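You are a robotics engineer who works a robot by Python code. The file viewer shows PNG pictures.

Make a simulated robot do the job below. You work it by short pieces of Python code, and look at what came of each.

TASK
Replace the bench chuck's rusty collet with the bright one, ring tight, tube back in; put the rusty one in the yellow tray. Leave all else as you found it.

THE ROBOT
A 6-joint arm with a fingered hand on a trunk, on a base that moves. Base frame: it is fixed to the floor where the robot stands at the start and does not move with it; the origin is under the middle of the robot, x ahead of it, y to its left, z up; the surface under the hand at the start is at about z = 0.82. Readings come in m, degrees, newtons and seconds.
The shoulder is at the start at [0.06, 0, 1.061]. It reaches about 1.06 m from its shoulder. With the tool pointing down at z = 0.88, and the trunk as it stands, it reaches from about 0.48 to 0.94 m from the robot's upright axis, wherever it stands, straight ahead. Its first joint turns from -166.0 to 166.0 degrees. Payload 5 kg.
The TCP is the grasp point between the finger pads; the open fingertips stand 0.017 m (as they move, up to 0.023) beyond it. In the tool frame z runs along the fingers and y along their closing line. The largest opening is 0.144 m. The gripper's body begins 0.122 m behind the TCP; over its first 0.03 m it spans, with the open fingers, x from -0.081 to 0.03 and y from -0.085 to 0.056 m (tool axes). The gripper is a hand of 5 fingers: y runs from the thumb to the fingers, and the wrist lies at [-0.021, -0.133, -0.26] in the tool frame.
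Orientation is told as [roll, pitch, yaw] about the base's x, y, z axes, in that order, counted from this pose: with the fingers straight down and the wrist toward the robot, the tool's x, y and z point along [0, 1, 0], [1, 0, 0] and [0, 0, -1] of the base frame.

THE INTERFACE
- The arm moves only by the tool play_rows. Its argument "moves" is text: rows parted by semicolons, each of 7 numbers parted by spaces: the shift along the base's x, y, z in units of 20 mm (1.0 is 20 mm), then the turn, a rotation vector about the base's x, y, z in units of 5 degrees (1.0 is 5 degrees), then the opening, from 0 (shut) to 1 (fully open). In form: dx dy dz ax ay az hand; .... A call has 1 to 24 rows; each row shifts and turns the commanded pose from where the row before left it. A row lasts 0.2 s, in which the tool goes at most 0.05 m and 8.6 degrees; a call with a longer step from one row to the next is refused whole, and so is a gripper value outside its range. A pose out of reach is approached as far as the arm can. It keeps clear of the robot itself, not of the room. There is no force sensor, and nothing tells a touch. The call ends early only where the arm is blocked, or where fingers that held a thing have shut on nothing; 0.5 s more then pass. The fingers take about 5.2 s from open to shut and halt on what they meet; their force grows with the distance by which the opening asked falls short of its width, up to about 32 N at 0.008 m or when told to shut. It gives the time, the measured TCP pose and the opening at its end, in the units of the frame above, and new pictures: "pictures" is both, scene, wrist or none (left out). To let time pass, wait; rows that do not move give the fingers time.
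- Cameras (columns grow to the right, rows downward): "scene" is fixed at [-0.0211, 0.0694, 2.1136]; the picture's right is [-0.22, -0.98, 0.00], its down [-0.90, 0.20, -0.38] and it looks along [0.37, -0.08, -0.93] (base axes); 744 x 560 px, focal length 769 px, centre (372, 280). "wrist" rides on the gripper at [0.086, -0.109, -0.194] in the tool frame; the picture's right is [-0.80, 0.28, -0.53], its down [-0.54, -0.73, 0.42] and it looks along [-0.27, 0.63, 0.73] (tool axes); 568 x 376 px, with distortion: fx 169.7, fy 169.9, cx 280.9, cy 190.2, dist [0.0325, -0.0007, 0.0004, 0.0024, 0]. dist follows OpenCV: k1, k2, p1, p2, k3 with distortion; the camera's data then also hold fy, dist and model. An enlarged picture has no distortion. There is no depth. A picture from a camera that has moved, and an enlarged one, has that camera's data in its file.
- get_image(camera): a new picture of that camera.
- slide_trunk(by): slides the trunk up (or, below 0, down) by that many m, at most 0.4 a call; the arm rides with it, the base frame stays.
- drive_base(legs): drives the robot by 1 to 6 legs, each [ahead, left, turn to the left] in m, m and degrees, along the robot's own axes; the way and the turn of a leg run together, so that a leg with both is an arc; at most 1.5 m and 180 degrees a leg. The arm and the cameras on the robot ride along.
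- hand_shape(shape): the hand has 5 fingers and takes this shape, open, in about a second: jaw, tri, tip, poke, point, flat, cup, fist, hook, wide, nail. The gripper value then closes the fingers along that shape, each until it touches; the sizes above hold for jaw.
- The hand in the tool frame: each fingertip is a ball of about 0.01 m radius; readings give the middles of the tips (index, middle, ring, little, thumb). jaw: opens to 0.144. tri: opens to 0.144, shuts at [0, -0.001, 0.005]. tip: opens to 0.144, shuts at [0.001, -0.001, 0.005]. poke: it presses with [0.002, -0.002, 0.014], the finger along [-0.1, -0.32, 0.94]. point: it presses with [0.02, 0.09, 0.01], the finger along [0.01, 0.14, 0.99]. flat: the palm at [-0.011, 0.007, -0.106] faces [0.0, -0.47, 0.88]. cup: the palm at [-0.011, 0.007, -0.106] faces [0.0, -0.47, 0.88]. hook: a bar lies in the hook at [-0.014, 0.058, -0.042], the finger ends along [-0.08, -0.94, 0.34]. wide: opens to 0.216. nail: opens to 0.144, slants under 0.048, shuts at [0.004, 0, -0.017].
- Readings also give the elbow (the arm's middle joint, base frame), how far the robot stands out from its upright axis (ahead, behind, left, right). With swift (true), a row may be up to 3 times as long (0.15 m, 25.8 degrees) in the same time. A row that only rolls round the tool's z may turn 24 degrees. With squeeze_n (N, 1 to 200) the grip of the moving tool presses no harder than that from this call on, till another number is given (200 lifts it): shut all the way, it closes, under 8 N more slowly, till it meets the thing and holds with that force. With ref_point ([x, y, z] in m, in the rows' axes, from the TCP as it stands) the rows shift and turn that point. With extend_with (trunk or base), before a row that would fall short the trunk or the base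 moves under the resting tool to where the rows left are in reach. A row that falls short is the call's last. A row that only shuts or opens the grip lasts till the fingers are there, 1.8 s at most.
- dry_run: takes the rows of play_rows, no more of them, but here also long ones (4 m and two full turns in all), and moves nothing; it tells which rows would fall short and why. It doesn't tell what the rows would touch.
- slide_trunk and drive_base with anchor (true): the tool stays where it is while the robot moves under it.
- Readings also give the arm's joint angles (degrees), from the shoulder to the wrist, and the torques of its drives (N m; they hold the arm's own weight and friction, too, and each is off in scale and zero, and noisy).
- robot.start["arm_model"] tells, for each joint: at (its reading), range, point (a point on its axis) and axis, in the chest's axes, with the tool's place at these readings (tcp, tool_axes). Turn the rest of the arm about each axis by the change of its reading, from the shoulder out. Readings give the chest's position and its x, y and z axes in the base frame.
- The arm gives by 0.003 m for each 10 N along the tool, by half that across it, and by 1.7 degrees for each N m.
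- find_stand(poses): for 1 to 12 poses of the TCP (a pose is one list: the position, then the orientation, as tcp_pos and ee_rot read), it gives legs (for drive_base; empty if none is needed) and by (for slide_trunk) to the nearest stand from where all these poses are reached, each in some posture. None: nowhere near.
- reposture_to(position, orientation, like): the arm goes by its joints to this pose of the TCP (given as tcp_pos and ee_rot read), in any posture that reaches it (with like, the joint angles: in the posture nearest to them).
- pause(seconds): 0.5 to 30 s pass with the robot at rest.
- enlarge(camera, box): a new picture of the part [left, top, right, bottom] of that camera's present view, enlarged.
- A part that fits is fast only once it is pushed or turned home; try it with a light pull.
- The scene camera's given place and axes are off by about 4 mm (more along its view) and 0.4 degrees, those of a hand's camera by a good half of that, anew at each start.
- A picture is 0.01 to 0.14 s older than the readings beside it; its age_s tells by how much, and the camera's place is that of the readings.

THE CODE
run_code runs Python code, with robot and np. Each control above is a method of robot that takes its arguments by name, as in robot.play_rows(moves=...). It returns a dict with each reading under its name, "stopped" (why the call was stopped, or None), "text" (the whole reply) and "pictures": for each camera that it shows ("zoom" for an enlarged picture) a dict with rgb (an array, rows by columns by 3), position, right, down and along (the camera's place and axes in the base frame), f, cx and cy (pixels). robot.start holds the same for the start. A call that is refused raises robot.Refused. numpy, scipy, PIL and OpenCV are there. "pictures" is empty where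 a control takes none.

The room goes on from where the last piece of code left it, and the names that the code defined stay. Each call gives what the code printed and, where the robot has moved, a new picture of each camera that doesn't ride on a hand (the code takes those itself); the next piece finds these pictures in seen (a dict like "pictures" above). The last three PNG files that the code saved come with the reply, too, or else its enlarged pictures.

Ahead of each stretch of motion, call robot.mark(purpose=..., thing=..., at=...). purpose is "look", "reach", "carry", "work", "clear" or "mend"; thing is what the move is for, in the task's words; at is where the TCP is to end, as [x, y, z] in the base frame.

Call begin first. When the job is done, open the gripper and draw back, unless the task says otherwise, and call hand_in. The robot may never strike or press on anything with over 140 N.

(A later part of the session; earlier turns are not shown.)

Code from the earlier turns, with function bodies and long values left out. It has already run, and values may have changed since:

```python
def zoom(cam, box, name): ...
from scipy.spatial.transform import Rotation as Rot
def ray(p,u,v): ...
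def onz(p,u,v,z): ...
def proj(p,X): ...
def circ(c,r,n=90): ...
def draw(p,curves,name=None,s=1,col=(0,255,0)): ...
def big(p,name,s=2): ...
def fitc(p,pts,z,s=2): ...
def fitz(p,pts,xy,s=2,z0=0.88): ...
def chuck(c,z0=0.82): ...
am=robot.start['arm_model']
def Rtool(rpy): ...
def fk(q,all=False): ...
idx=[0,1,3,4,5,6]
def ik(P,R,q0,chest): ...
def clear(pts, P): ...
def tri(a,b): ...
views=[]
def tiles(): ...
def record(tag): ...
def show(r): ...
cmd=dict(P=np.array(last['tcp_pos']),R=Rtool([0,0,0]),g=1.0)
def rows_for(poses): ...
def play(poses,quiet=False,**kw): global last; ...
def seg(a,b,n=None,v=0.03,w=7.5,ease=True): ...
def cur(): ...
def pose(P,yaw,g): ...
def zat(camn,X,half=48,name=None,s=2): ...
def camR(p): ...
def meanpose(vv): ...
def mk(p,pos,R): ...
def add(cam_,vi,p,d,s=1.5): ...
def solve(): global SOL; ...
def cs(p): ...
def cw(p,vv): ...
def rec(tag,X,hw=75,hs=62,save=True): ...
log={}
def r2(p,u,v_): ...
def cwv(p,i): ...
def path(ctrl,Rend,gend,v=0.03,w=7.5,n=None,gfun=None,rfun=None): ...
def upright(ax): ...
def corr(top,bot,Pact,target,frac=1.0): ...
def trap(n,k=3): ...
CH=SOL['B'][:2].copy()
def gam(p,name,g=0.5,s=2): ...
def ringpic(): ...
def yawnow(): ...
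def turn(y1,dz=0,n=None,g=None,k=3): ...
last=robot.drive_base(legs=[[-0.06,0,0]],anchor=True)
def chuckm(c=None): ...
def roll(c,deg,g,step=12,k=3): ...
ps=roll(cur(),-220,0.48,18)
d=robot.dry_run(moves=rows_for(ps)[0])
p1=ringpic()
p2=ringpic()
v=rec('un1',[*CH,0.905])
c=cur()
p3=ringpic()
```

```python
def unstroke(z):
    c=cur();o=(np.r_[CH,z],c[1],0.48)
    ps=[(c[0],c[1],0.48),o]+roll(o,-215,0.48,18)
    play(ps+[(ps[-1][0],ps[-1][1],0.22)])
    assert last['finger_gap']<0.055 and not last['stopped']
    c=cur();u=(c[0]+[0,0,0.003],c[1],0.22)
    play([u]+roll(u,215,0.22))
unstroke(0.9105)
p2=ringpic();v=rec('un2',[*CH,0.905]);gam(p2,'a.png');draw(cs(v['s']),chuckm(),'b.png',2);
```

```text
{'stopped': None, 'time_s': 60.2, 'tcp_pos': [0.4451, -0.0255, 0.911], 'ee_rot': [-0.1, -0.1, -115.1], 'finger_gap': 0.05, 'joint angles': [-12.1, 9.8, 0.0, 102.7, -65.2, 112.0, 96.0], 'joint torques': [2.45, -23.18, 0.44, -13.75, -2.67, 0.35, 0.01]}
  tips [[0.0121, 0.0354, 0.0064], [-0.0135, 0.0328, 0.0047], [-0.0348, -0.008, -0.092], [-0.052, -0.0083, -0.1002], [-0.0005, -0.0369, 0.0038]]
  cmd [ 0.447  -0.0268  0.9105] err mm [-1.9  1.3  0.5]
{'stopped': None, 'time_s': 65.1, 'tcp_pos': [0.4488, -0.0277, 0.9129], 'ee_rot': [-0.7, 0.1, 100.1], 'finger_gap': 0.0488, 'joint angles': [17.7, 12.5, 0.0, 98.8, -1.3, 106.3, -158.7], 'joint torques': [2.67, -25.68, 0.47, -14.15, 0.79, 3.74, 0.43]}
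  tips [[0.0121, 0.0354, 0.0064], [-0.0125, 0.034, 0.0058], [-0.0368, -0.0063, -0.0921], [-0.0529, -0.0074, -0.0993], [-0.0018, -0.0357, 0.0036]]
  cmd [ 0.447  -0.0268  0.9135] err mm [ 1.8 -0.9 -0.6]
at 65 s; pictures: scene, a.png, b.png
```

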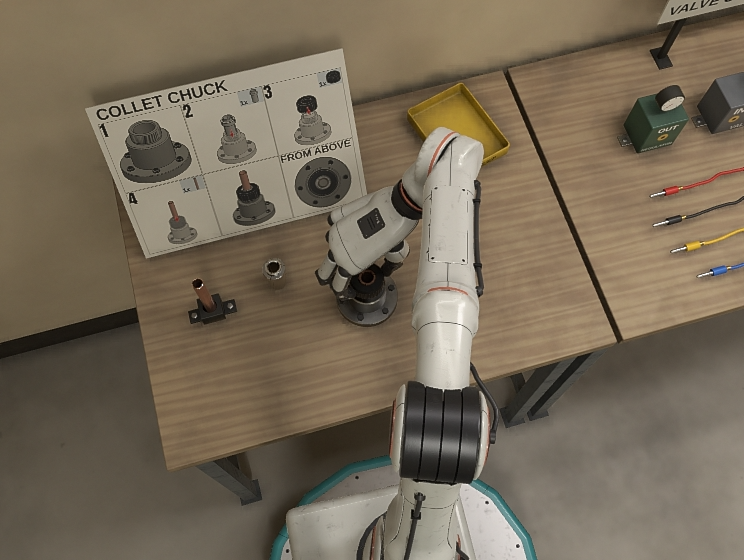

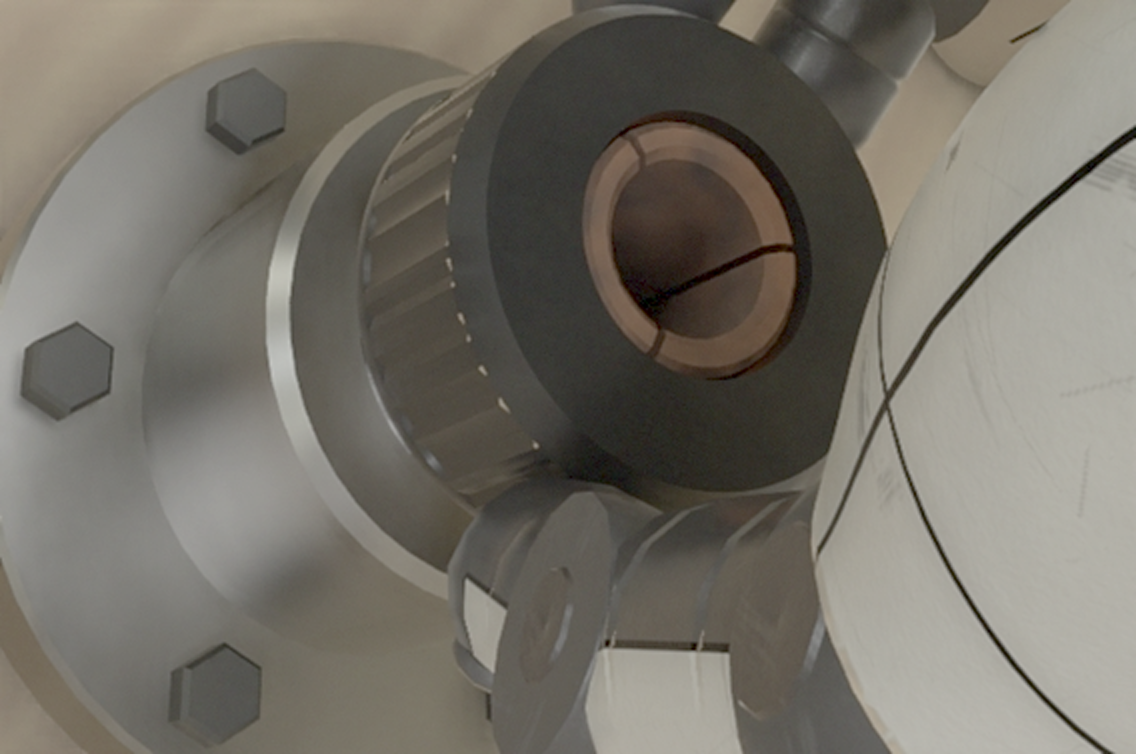

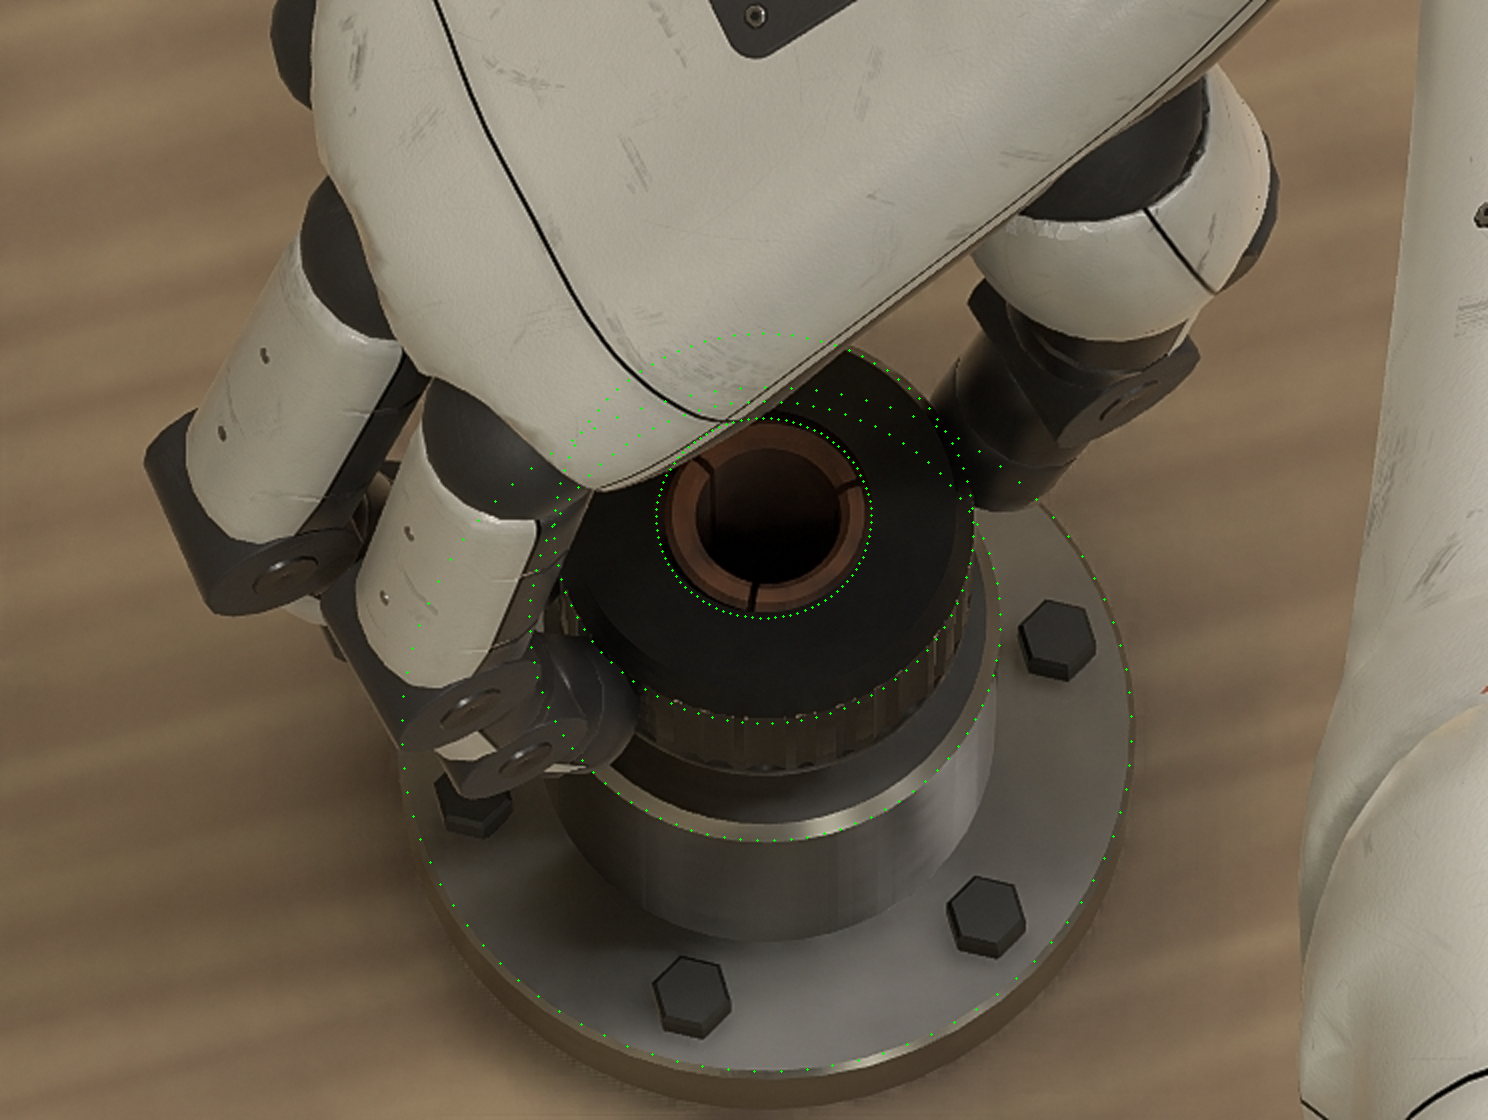

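```python
def jac(q):
    q=np.array(q,float);P,R=fk(q);J=[]
    for i in idx:
        d=q.copy();d[i]+=0.01;P2,R2=fk(d);J.append(np.r_[P2-P,Rot.from_matrix(R2@R.T).as_rotvec()]/np.radians(0.01))
    return np.array(J)
def gfeat(q):
    def U(q):
        R=np.eye(3);t=np.zeros(3);o=[]
        for i in idx:
            a=np.array(am['axis'][i]);Ri=Rot.from_rotvec(a/np.linalg.norm(a)*np.radians(q[i]-am['at'][i])).as_matrix();R=R@Ri
            if i>0:o+=list(R[2])
        return np.array(o)
    q=np.array(q,float);u=U(q);A=[]
    for i in idx:
        d=q.copy();d[i]+=0.01;A.append((U(d)-u)/np.radians(0.01))
    return np.c_[np.array(A),np.eye(6)]
free=[([65.5,-4.4,0,114.1,19.9,70.2,-102.1],[1.26,-17.48,0.31,-15.9,2.26,0.58,-0.1]),([65.4,-6.5,0,100.8,10.3,85.4,-97.2],[1.16,-17.16,0.21,-16.31,2.38,0.31,-0.14]),
([16.8,14.5,0,96.6,-5.1,110.5,-163.2],[0.74,-23.92,0.49,-13.83,2.01,2.14,-0.06]),([-15.7,-15.7,0,129.7,-63.4,81,78.7],[1.11,-10.85,0.36,-15.12,-2.28,-0.39,-0.11])]
for vv in [views[1],views[2]]+[log[k] for k in('tubeout','tubeH','tubeH2','ringabove','backed')]: free.append((vv['r']['joint angles'],vv['r']['joint torques']))
sg=np.array([.35,.5,.3,.12,.1,.04])
def fitg():
    global GP
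    A=np.vstack([gfeat(q)/sg[:,None] for q,t in free]);b=np.concatenate([np.array(t)[idx]/sg for q,t in free])
    GP=np.linalg.solve(A.T@A+1e-3*np.eye(A.shape[1]),A.T@b);print('res',((A@GP-b).reshape(-1,6)*sg).std(0))
fitg()
def wrench(q,t=None):
    if t is None: q,t=q['joint angles'],q['joint torques']
    d=np.array(t)[idx]-gfeat(q)@GP;J=jac(q)[:,[0,1,2,5]]
    return np.linalg.lstsq(J/sg[:,None],d/sg,rcond=None)[0].round(2)  # what the hand exerts: Fx,Fy,Fz,Mz
print(wrench([17.7,12.6,0,98.7,-1.1,106.2,-158.5],[1.76,-20.76,0.23,-10.29,-0.18,2.64,0.3]))
print(wrench([17.7,12.9,0,98.3,-1.5,107,-158.6],[2.15,-25.57,0.33,-12.47,0.53,3.77,0.53]))
print(wrench(last),wrench(log['ringgrip']['r']),wrench(log['tubeH3']['r']),wrench(log['tubepull']['r']))
```

```text
res [0.3238 0.2299 0.2392 0.0502 0.0714 0.0444]
[-9.15 -2.57 -3.5   0.06]
[-10.39  -3.12   5.54  -0.01]
[-8.84 -3.8   8.11  0.03] [-1.21 -1.73  1.85 -0.01] [ 0.37 -0.06 -1.78 -0.07] [-0.54 -0.38  0.6  -0.01]
at 65 s; pictures: none, as the robot has not moved
```

```python
cmd['P']=cmd['P']-[0.0011,0.0003,0]
unstroke(0.912);print(wrench(last))
p2=ringpic();v=rec('un3',[*CH,0.905],save=False);gam(p2,'a.png')
```

```text
{'stopped': None, 'time_s': 71.5, 'tcp_pos': [0.4462, -0.0282, 0.9127], 'ee_rot': [0.0, -0.2, -115.3], 'finger_gap': 0.0512, 'joint angles': [-11.9, 10.0, 0.0, 102.2, -65.6, 112.5, 95.6], 'joint torques': [2.2, -21.63, 0.39, -13.52, -2.58, 0.22, -0.05]}
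  tips [[0.0134, 0.034, 0.0063], [-0.0115, 0.0341, 0.0046], [-0.035, -0.01, -0.0862], [-0.0504, -0.0093, -0.095], [0.0001, -0.0382, 0.0048]]
  cmd [ 0.447  -0.0268  0.912 ] err mm [-0.8 -1.4  0.7]
{'stopped': None, 'time_s': 76.5, 'tcp_pos': [0.4478, -0.0278, 0.9151], 'ee_rot': [-0.3, -0.3, 99.6], 'finger_gap': 0.049, 'joint angles': [17.9, 12.9, 0.0, 98.3, -1.4, 107.1, -158.5], 'joint torques': [2.61, -24.37, 0.32, -14.77, 0.74, 2.18, 0.11]}
  tips [[0.0125, 0.0356, 0.0058], [-0.0122, 0.0345, 0.0051], [-0.0358, -0.0068, -0.0935], [-0.052, -0.0075, -0.1002], [-0.0009, -0.0367, 0.0041]]
  cmd [ 0.447  -0.0268  0.915 ] err mm [ 0.8 -1.   0.1]
[-3.32 -4.76  3.53  0.  ]
at 76 s; pictures: scene, a.png
```

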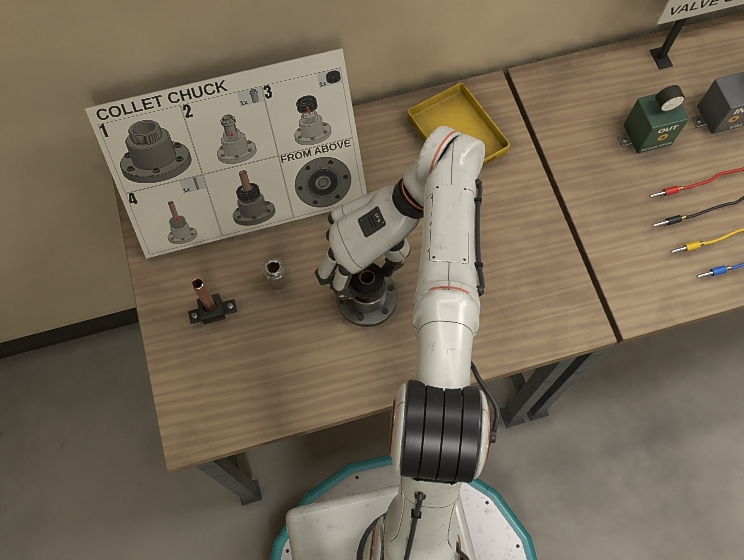

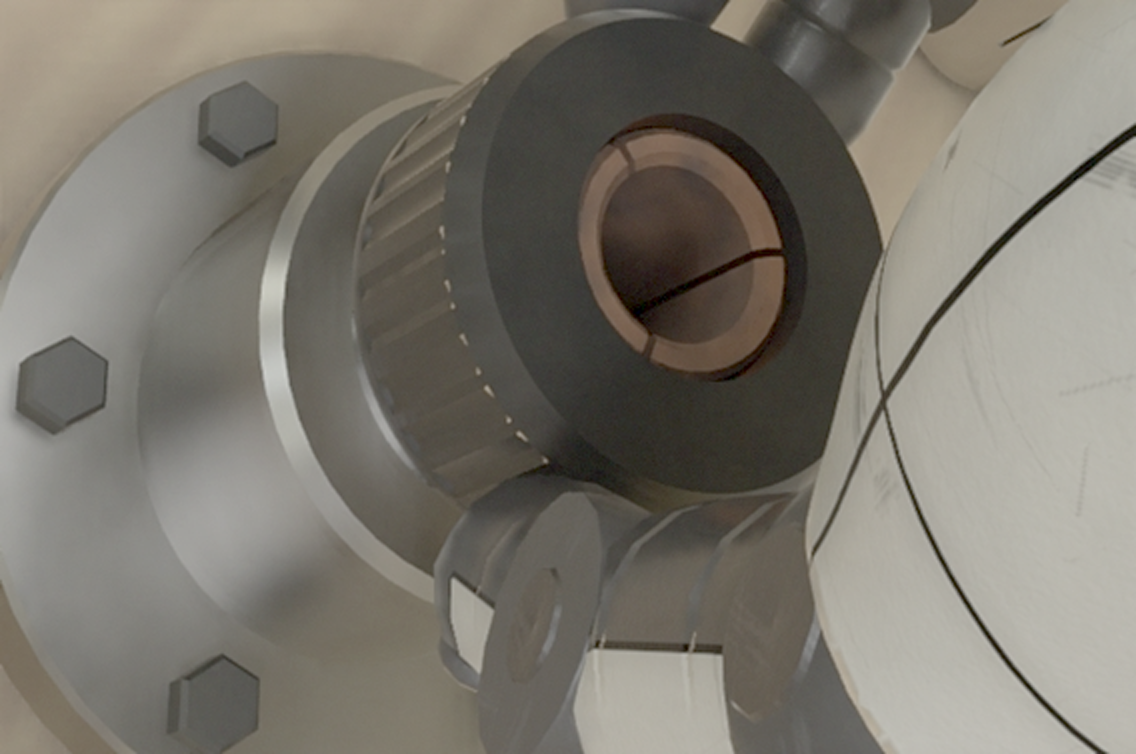

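```python
c=cur();play(seg(c,(c[0]+[0.0003,0.0005,0.003],c[1],c[2]),n=2));print(wrench(last))
p3=ringpic();gam(p3,'a.png')
```

```text
{'stopped': None, 'time_s': 77.3, 'tcp_pos': [0.4476, -0.0278, 0.9155], 'ee_rot': [0.0, -0.1, 99.7], 'finger_gap': 0.0488, 'joint angles': [17.8, 12.9, 0.0, 98.2, -1.7, 107.3, -158.4], 'joint torques': [3.23, -27.75, 0.4, -15.52, 1.15, 3.13, 0.27]}
  tips [[0.0133, 0.0348, 0.0052], [-0.0122, 0.0345, 0.0051], [-0.0358, -0.0068, -0.0935], [-0.052, -0.0075, -0.1002], [-0.0009, -0.0367, 0.0041]]
  cmd [ 0.4473 -0.0263  0.918 ] err mm [ 0.3 -1.5 -2.5]
[-5.36 -5.    9.61  0.01]
at 77 s; pictures: scene, a.png
```

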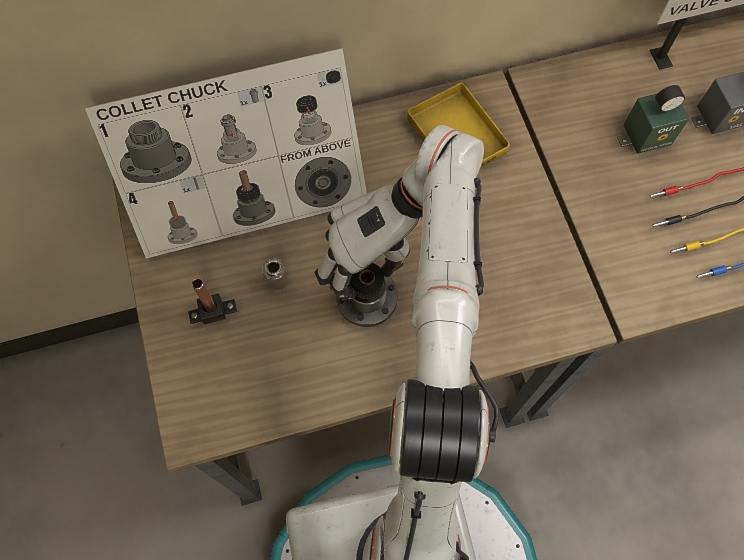

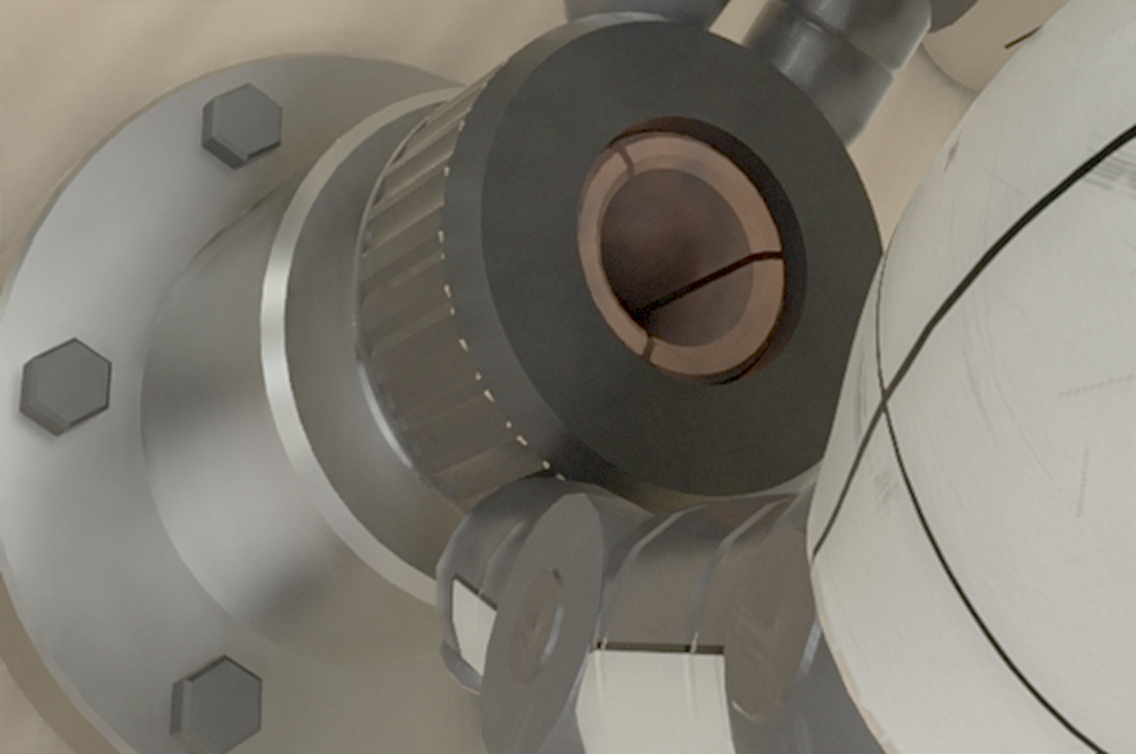

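```python
def unstroke(z):
    c=cur();o=(np.r_[CH,z],c[1],0.48)
    ps=[(c[0],c[1],0.48),o]+roll(o,-215,0.48,18)
    play(ps+[(ps[-1][0],ps[-1][1],0.22)])
    assert last['finger_gap']<0.055 and not last['stopped']
    c=cur();u=(c[0]+[0,0,0.0045],c[1],0.22)
    play([u]+roll(u,215,0.22))
unstroke(0.9132);print(wrench(last))
p2=ringpic();v=rec('un4',[*CH,0.905],save=False);gam(p2,'a.png')
```

```text
{'stopped': None, 'time_s': 83.7, 'tcp_pos': [0.4471, -0.0269, 0.9159], 'ee_rot': [0.0, -0.1, -115.0], 'finger_gap': 0.0495, 'joint angles': [-11.9, 9.7, 0.0, 102.2, -65.6, 112.4, 95.3], 'joint torques': [2.18, -22.15, 0.37, -13.1, -2.11, 0.34, -0.07]}
  tips [[0.0128, 0.0336, 0.0056], [-0.0132, 0.0333, 0.0046], [-0.0355, -0.01, -0.0871], [-0.0506, -0.0116, -0.0947], [-0.0018, -0.0379, 0.0039]]
  cmd [ 0.447  -0.0268  0.9132] err mm [ 0.1 -0.1  2.7]
{'stopped': None, 'time_s': 88.5, 'tcp_pos': [0.4469, -0.0279, 0.9173], 'ee_rot': [-0.3, -0.4, 99.5], 'finger_gap': 0.0471, 'joint angles': [17.9, 12.7, 0.0, 98.2, -1.5, 107.4, -158.3], 'joint torques': [2.61, -25.62, 0.51, -15.49, 1.21, 2.31, 0.06]}
  tips [[0.0119, 0.0352, 0.0057], [-0.0131, 0.0348, 0.0068], [-0.0348, -0.0062, -0.0929], [-0.0519, -0.0085, -0.1003], [-0.0016, -0.037, 0.0044]]
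  cmd [ 0.447  -0.0268  0.9177] err mm [-0.1 -1.1 -0.4]
[-2.33 -4.38  5.49  0.03]
at 88 s; pictures: scene, a.png
```

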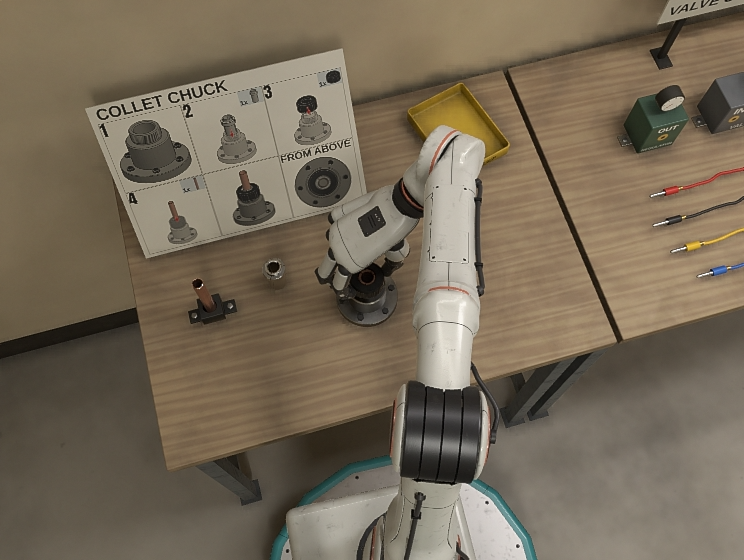

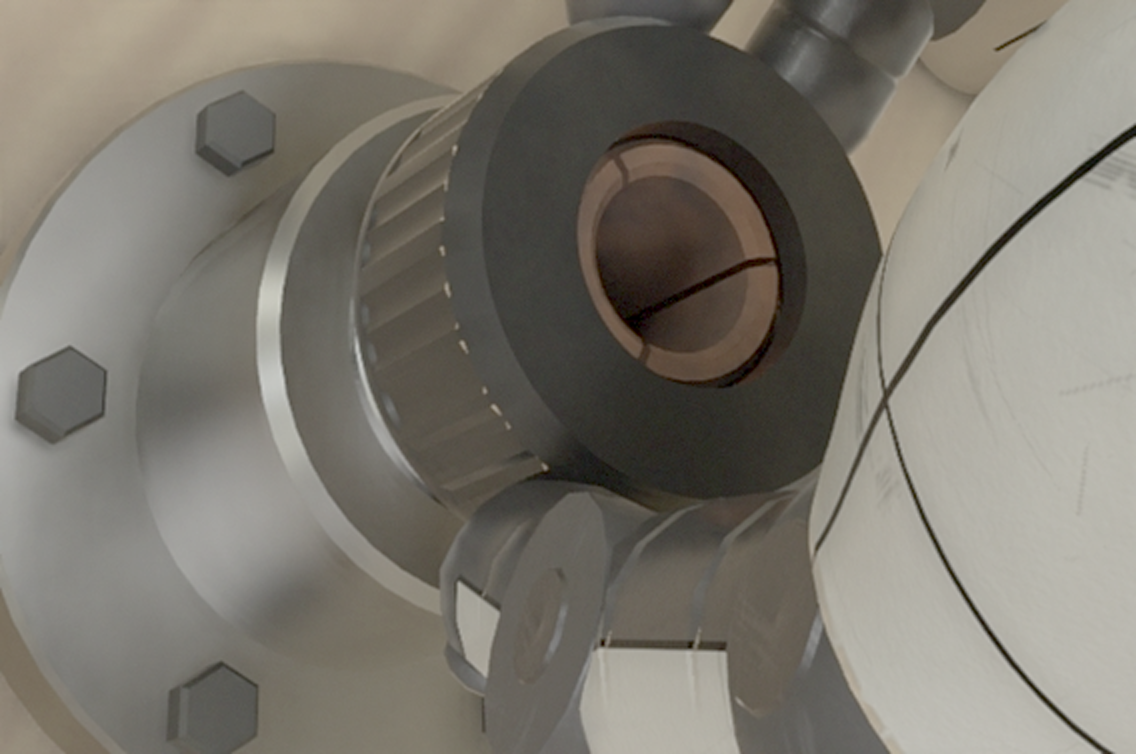

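```python
c=cur();play(seg(c,pose(c[0]+[0,0.0005,0.002],110,0.22),n=2,ease=False));print(wrench(last))
p3=ringpic();gam(p3,'a.png')
```

```text
{'stopped': None, 'time_s': 89.2, 'tcp_pos': [0.4468, -0.0279, 0.9177], 'ee_rot': [-0.4, -0.2, 109.8], 'finger_gap': 0.047, 'joint angles': [16.2, 15.3, 0.0, 94.6, -8.1, 114.2, -168.2], 'joint torques': [2.81, -28.64, 0.3, -17.05, 1.33, 3.28, 0.21]}
  tips [[0.0119, 0.0352, 0.0057], [-0.0131, 0.0348, 0.0068], [-0.0348, -0.0062, -0.0929], [-0.0519, -0.0085, -0.1003], [-0.0016, -0.0365, 0.0044]]
  cmd [ 0.447  -0.0263  0.9197] err mm [-0.2 -1.6 -2. ]
[-3.04 -4.74 11.8   0.04]
at 89 s; pictures: scene, a.png
```

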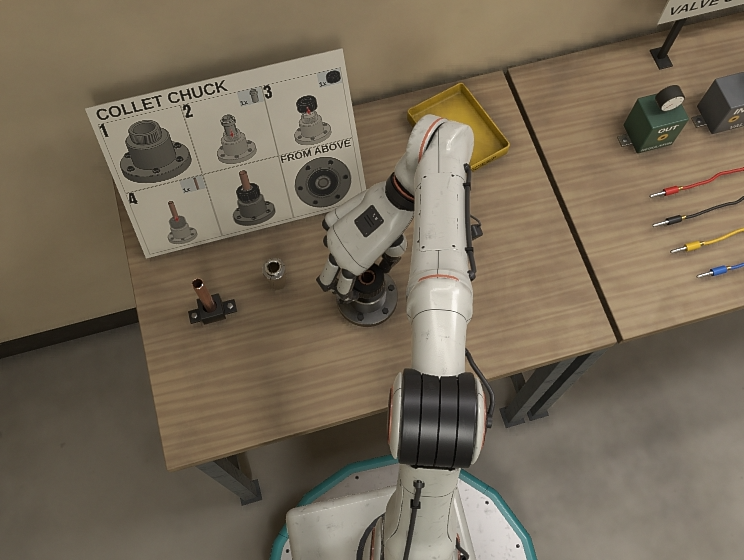

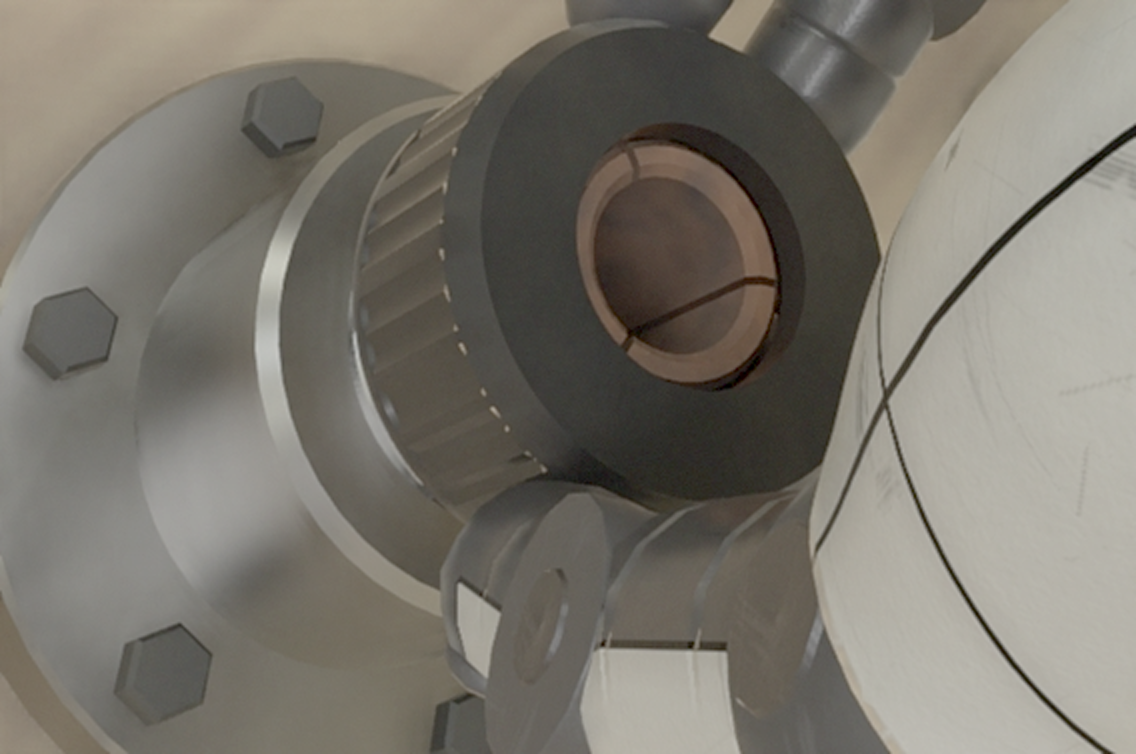

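```python
def unstroke(z,y0=-130,y1=100):
    c=cur();o=(np.r_[CH,z],c[1],0.48)
    ps=[(c[0],c[1],0.48),o]+roll(o,y0-yawnow(),0.48,18)
    assert 'every row' in robot.dry_run(moves=rows_for(ps)[0])['text']
    play(ps+[(ps[-1][0],ps[-1][1],0.22)])
    assert last['finger_gap']<0.055 and not last['stopped']
    c=cur();u=(c[0]+[0,0,0.005],c[1],0.22)
    play([u]+roll(u,y1-y0,0.22))
unstroke(0.9145);print(wrench(last))
p2=ringpic();v=rec('un5',[*CH,0.905],save=False);gam(p2,'a.png')
```

```text
{'stopped': None, 'time_s': 96.0, 'tcp_pos': [0.4467, -0.0269, 0.9141], 'ee_rot': [-0.1, -0.4, -130.1], 'finger_gap': 0.051, 'joint angles': [-9.7, 14.6, 0.0, 96.0, -65.7, 122.7, 99.8], 'joint torques': [2.37, -23.93, 0.36, -13.02, -1.93, 0.38, -0.05]}
  tips [[0.0128, 0.0347, 0.0052], [-0.0126, 0.0341, 0.0049], [-0.0346, -0.0107, -0.0855], [-0.0518, -0.011, -0.0946], [-0.0001, -0.0365, 0.0041]]
  cmd [ 0.447  -0.0268  0.9145] err mm [-0.3 -0.1 -0.4]
{'stopped': None, 'time_s': 101.1, 'tcp_pos': [0.4462, -0.0279, 0.9221], 'ee_rot': [-0.2, 0.1, 99.6], 'finger_gap': 0.0478, 'joint angles': [17.7, 12.4, 0.0, 97.9, -2.2, 107.8, -158.0], 'joint torques': [1.03, -23.49, 0.28, -14.73, 2.07, 2.38, 0.0]}
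  tips [[0.0128, 0.0347, 0.0052], [-0.0118, 0.0331, 0.005], [-0.0363, -0.0062, -0.0925], [-0.0532, -0.0088, -0.0999], [-0.0001, -0.0365, 0.0041]]
  cmd [ 0.447  -0.0268  0.9195] err mm [-0.8 -1.1  2.6]
[-0.4  -0.37  1.87 -0.05]
at 101 s; pictures: scene, a.png
```

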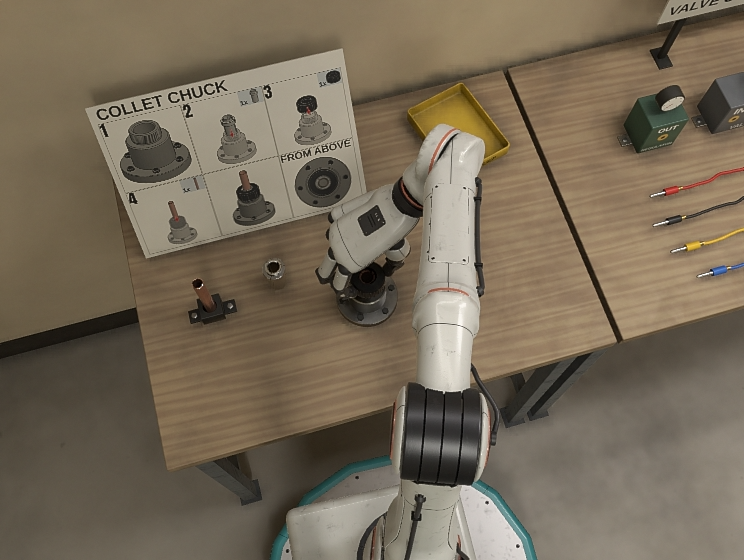

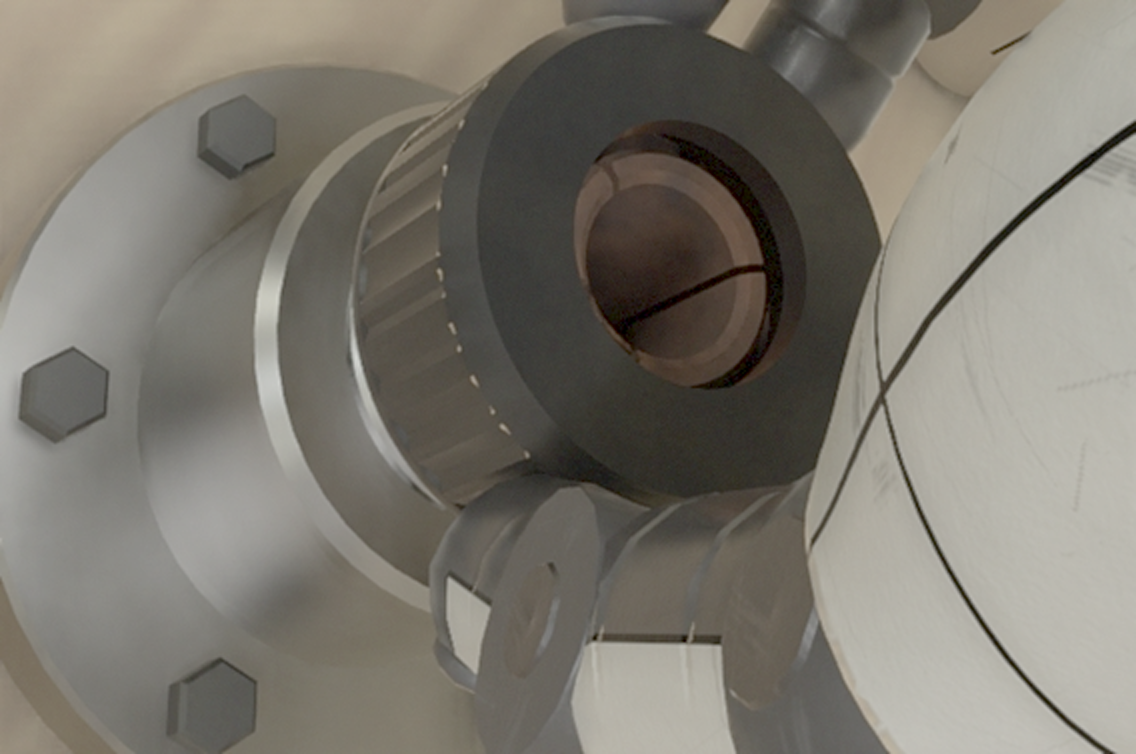

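```python
RP=np.array([0.44,-0.155])
robot.mark(purpose='carry',thing='ring',at=[*RP,0.841])
c=cur();play(seg(c,pose([*CH,0.958],100,0.22),n=6));print(wrench(last))
v=rec('ringup',[*CH,0.93])
```

```text
{'stopped': None, 'time_s': 103.3, 'tcp_pos': [0.4471, -0.0287, 0.9582], 'ee_rot': [0.1, 0.1, 99.5], 'finger_gap': 0.048, 'joint angles': [17.6, 11.2, 0.0, 94.1, -5.2, 113.9, -158.3], 'joint torques': [0.88, -23.64, 0.49, -14.79, 2.39, 2.28, -0.03]}
  tips [[0.0128, 0.0347, 0.0052], [-0.0118, 0.0331, 0.005], [-0.0363, -0.0062, -0.0925], [-0.0532, -0.0088, -0.0999], [-0.0001, -0.0365, 0.0041]]
  cmd [ 0.447  -0.0268  0.958 ] err mm [ 0.1 -1.9  0.2]
[ 0.48  0.28  1.29 -0.08]
at 103 s; pictures: scene, a.png, b.png
```

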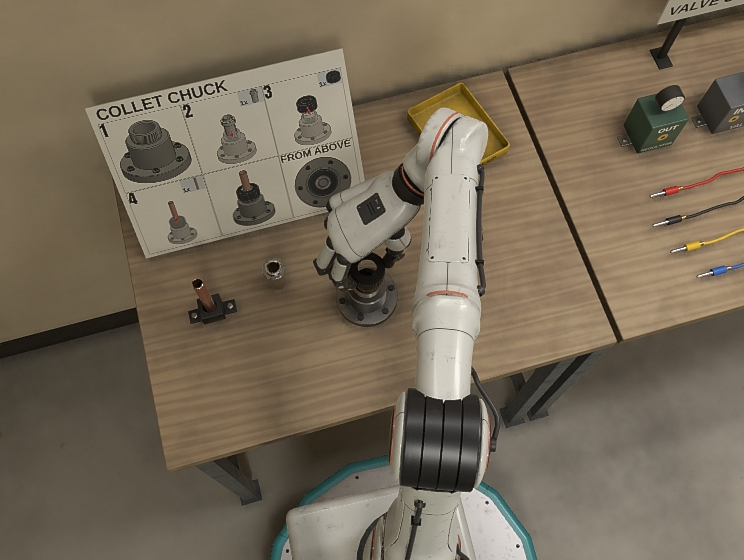

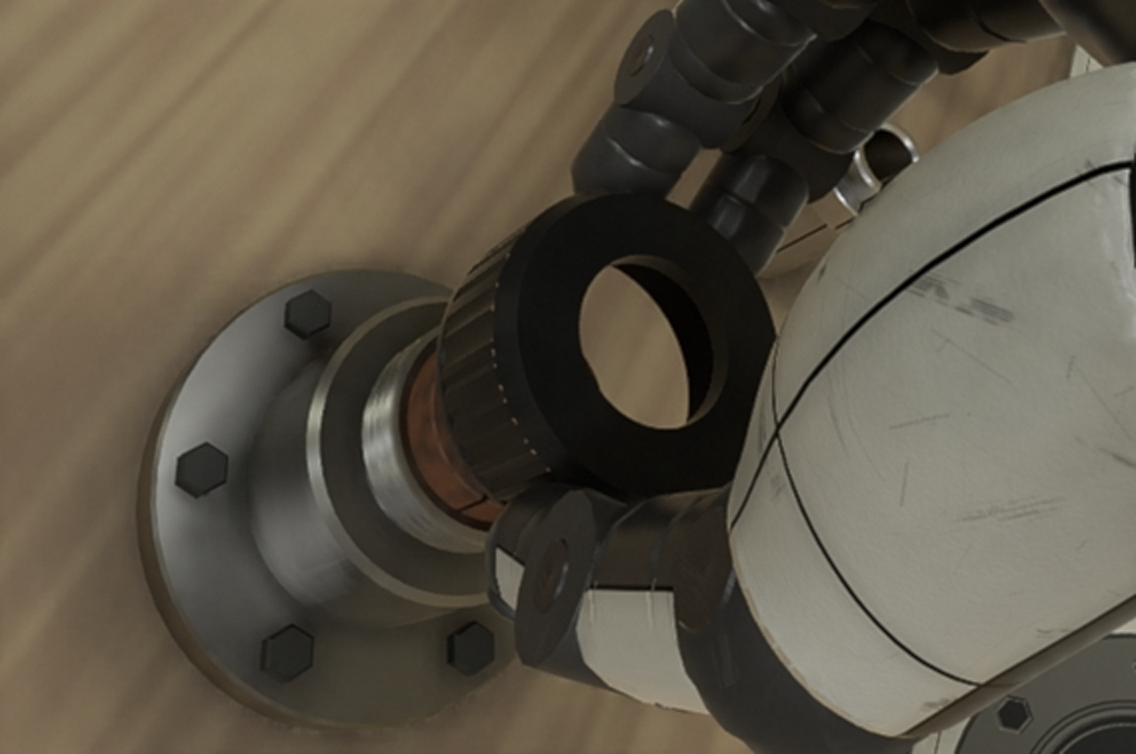

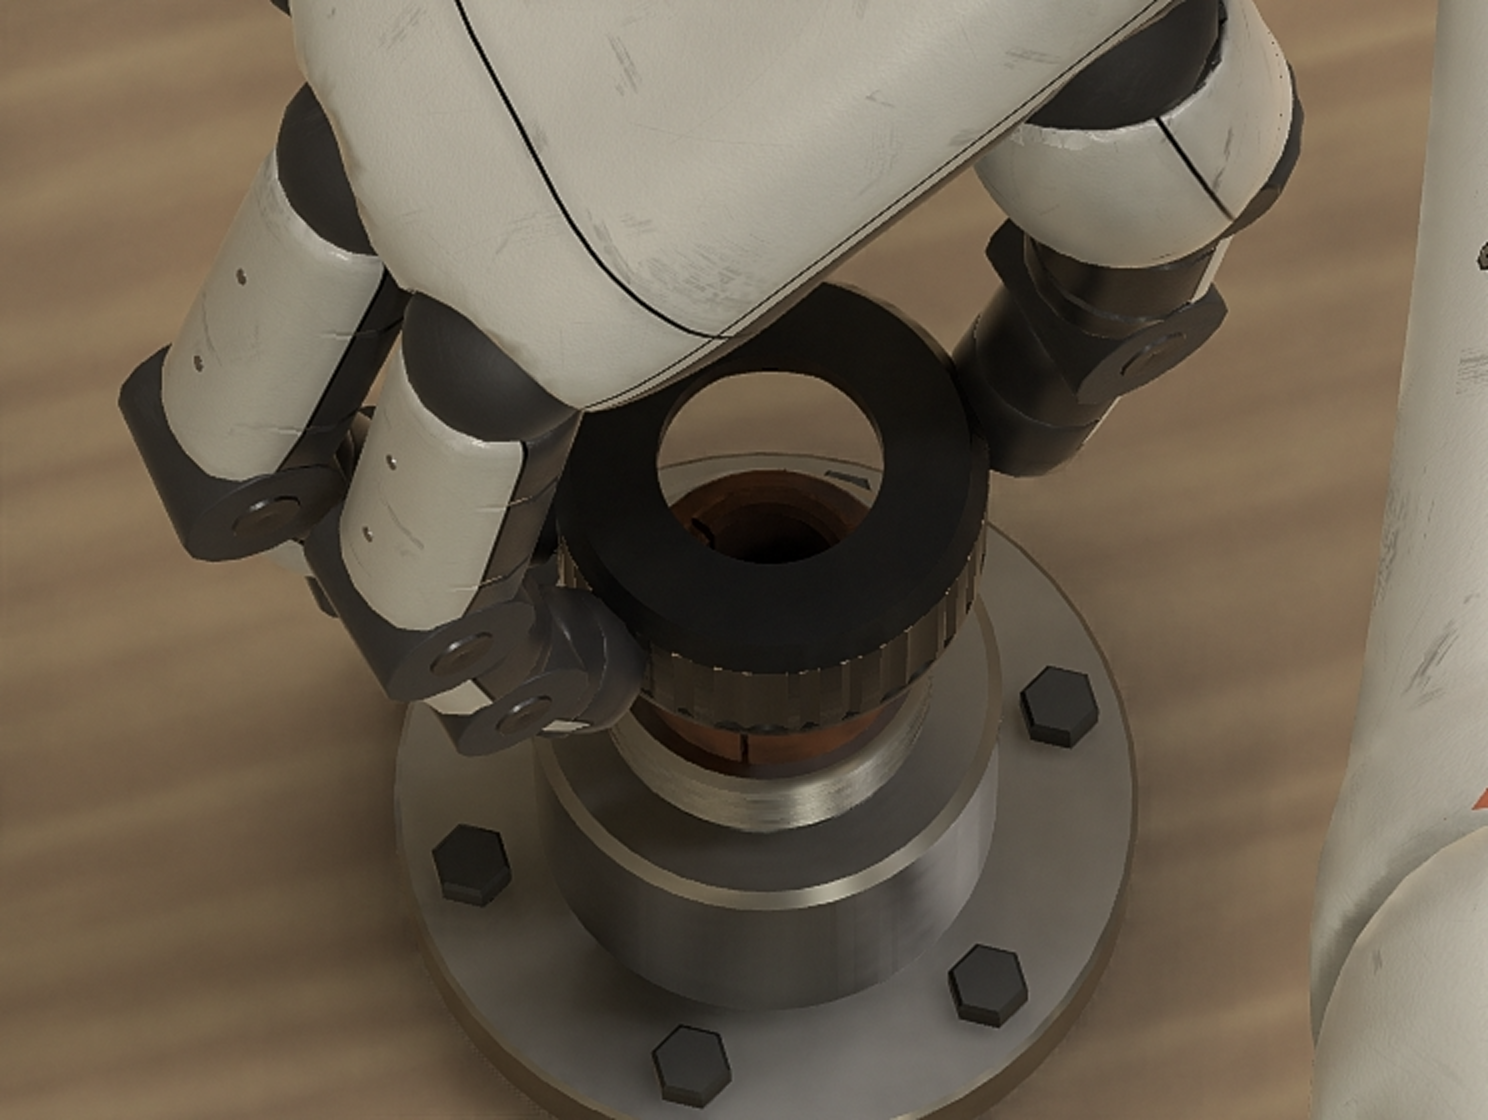

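```python
RP=np.array([0.44,-0.18])
robot.mark(purpose='carry',thing='ring',at=[*RP,0.841])
ps=path([[0.443,-0.11,0.965],[*RP,0.96],[*RP,0.85]],Rtool([0,0,75]),0.22)
ps+=seg(ps[-1],pose([*RP,0.8415],75,0.22),n=3,ease=False)
assert 'every row' in robot.dry_run(moves=rows_for(ps)[0])['text']
play(ps);print(wrench(last))
v=rec('ringdown',[*RP,0.84]);v['c']=zat('scene',[0.46,-0.027,0.89],62,'c.png')
```

```text
{'stopped': None, 'time_s': 106.3, 'tcp_pos': [0.4398, -0.1808, 0.8434], 'ee_rot': [0.0, -0.2, 74.6], 'finger_gap': 0.0484, 'joint angles': [36.6, 19.1, 0.0, 100.6, 7.2, 93.4, -152.1], 'joint torques': [1.35, -26.34, 0.28, -13.87, 2.29, 2.3, -0.1]}
  tips [[0.0128, 0.0347, 0.0052], [-0.0127, 0.0345, 0.0048], [-0.0363, -0.0062, -0.0925], [-0.0532, -0.0088, -0.0999], [0.0007, -0.0378, 0.0042]]
  cmd [ 0.44   -0.18    0.8415] err mm [-0.2 -0.8  1.9]
[ 0.05 -0.12  2.35  0.04]
at 106 s; pictures: scene, a.png, b.png, c.png
```

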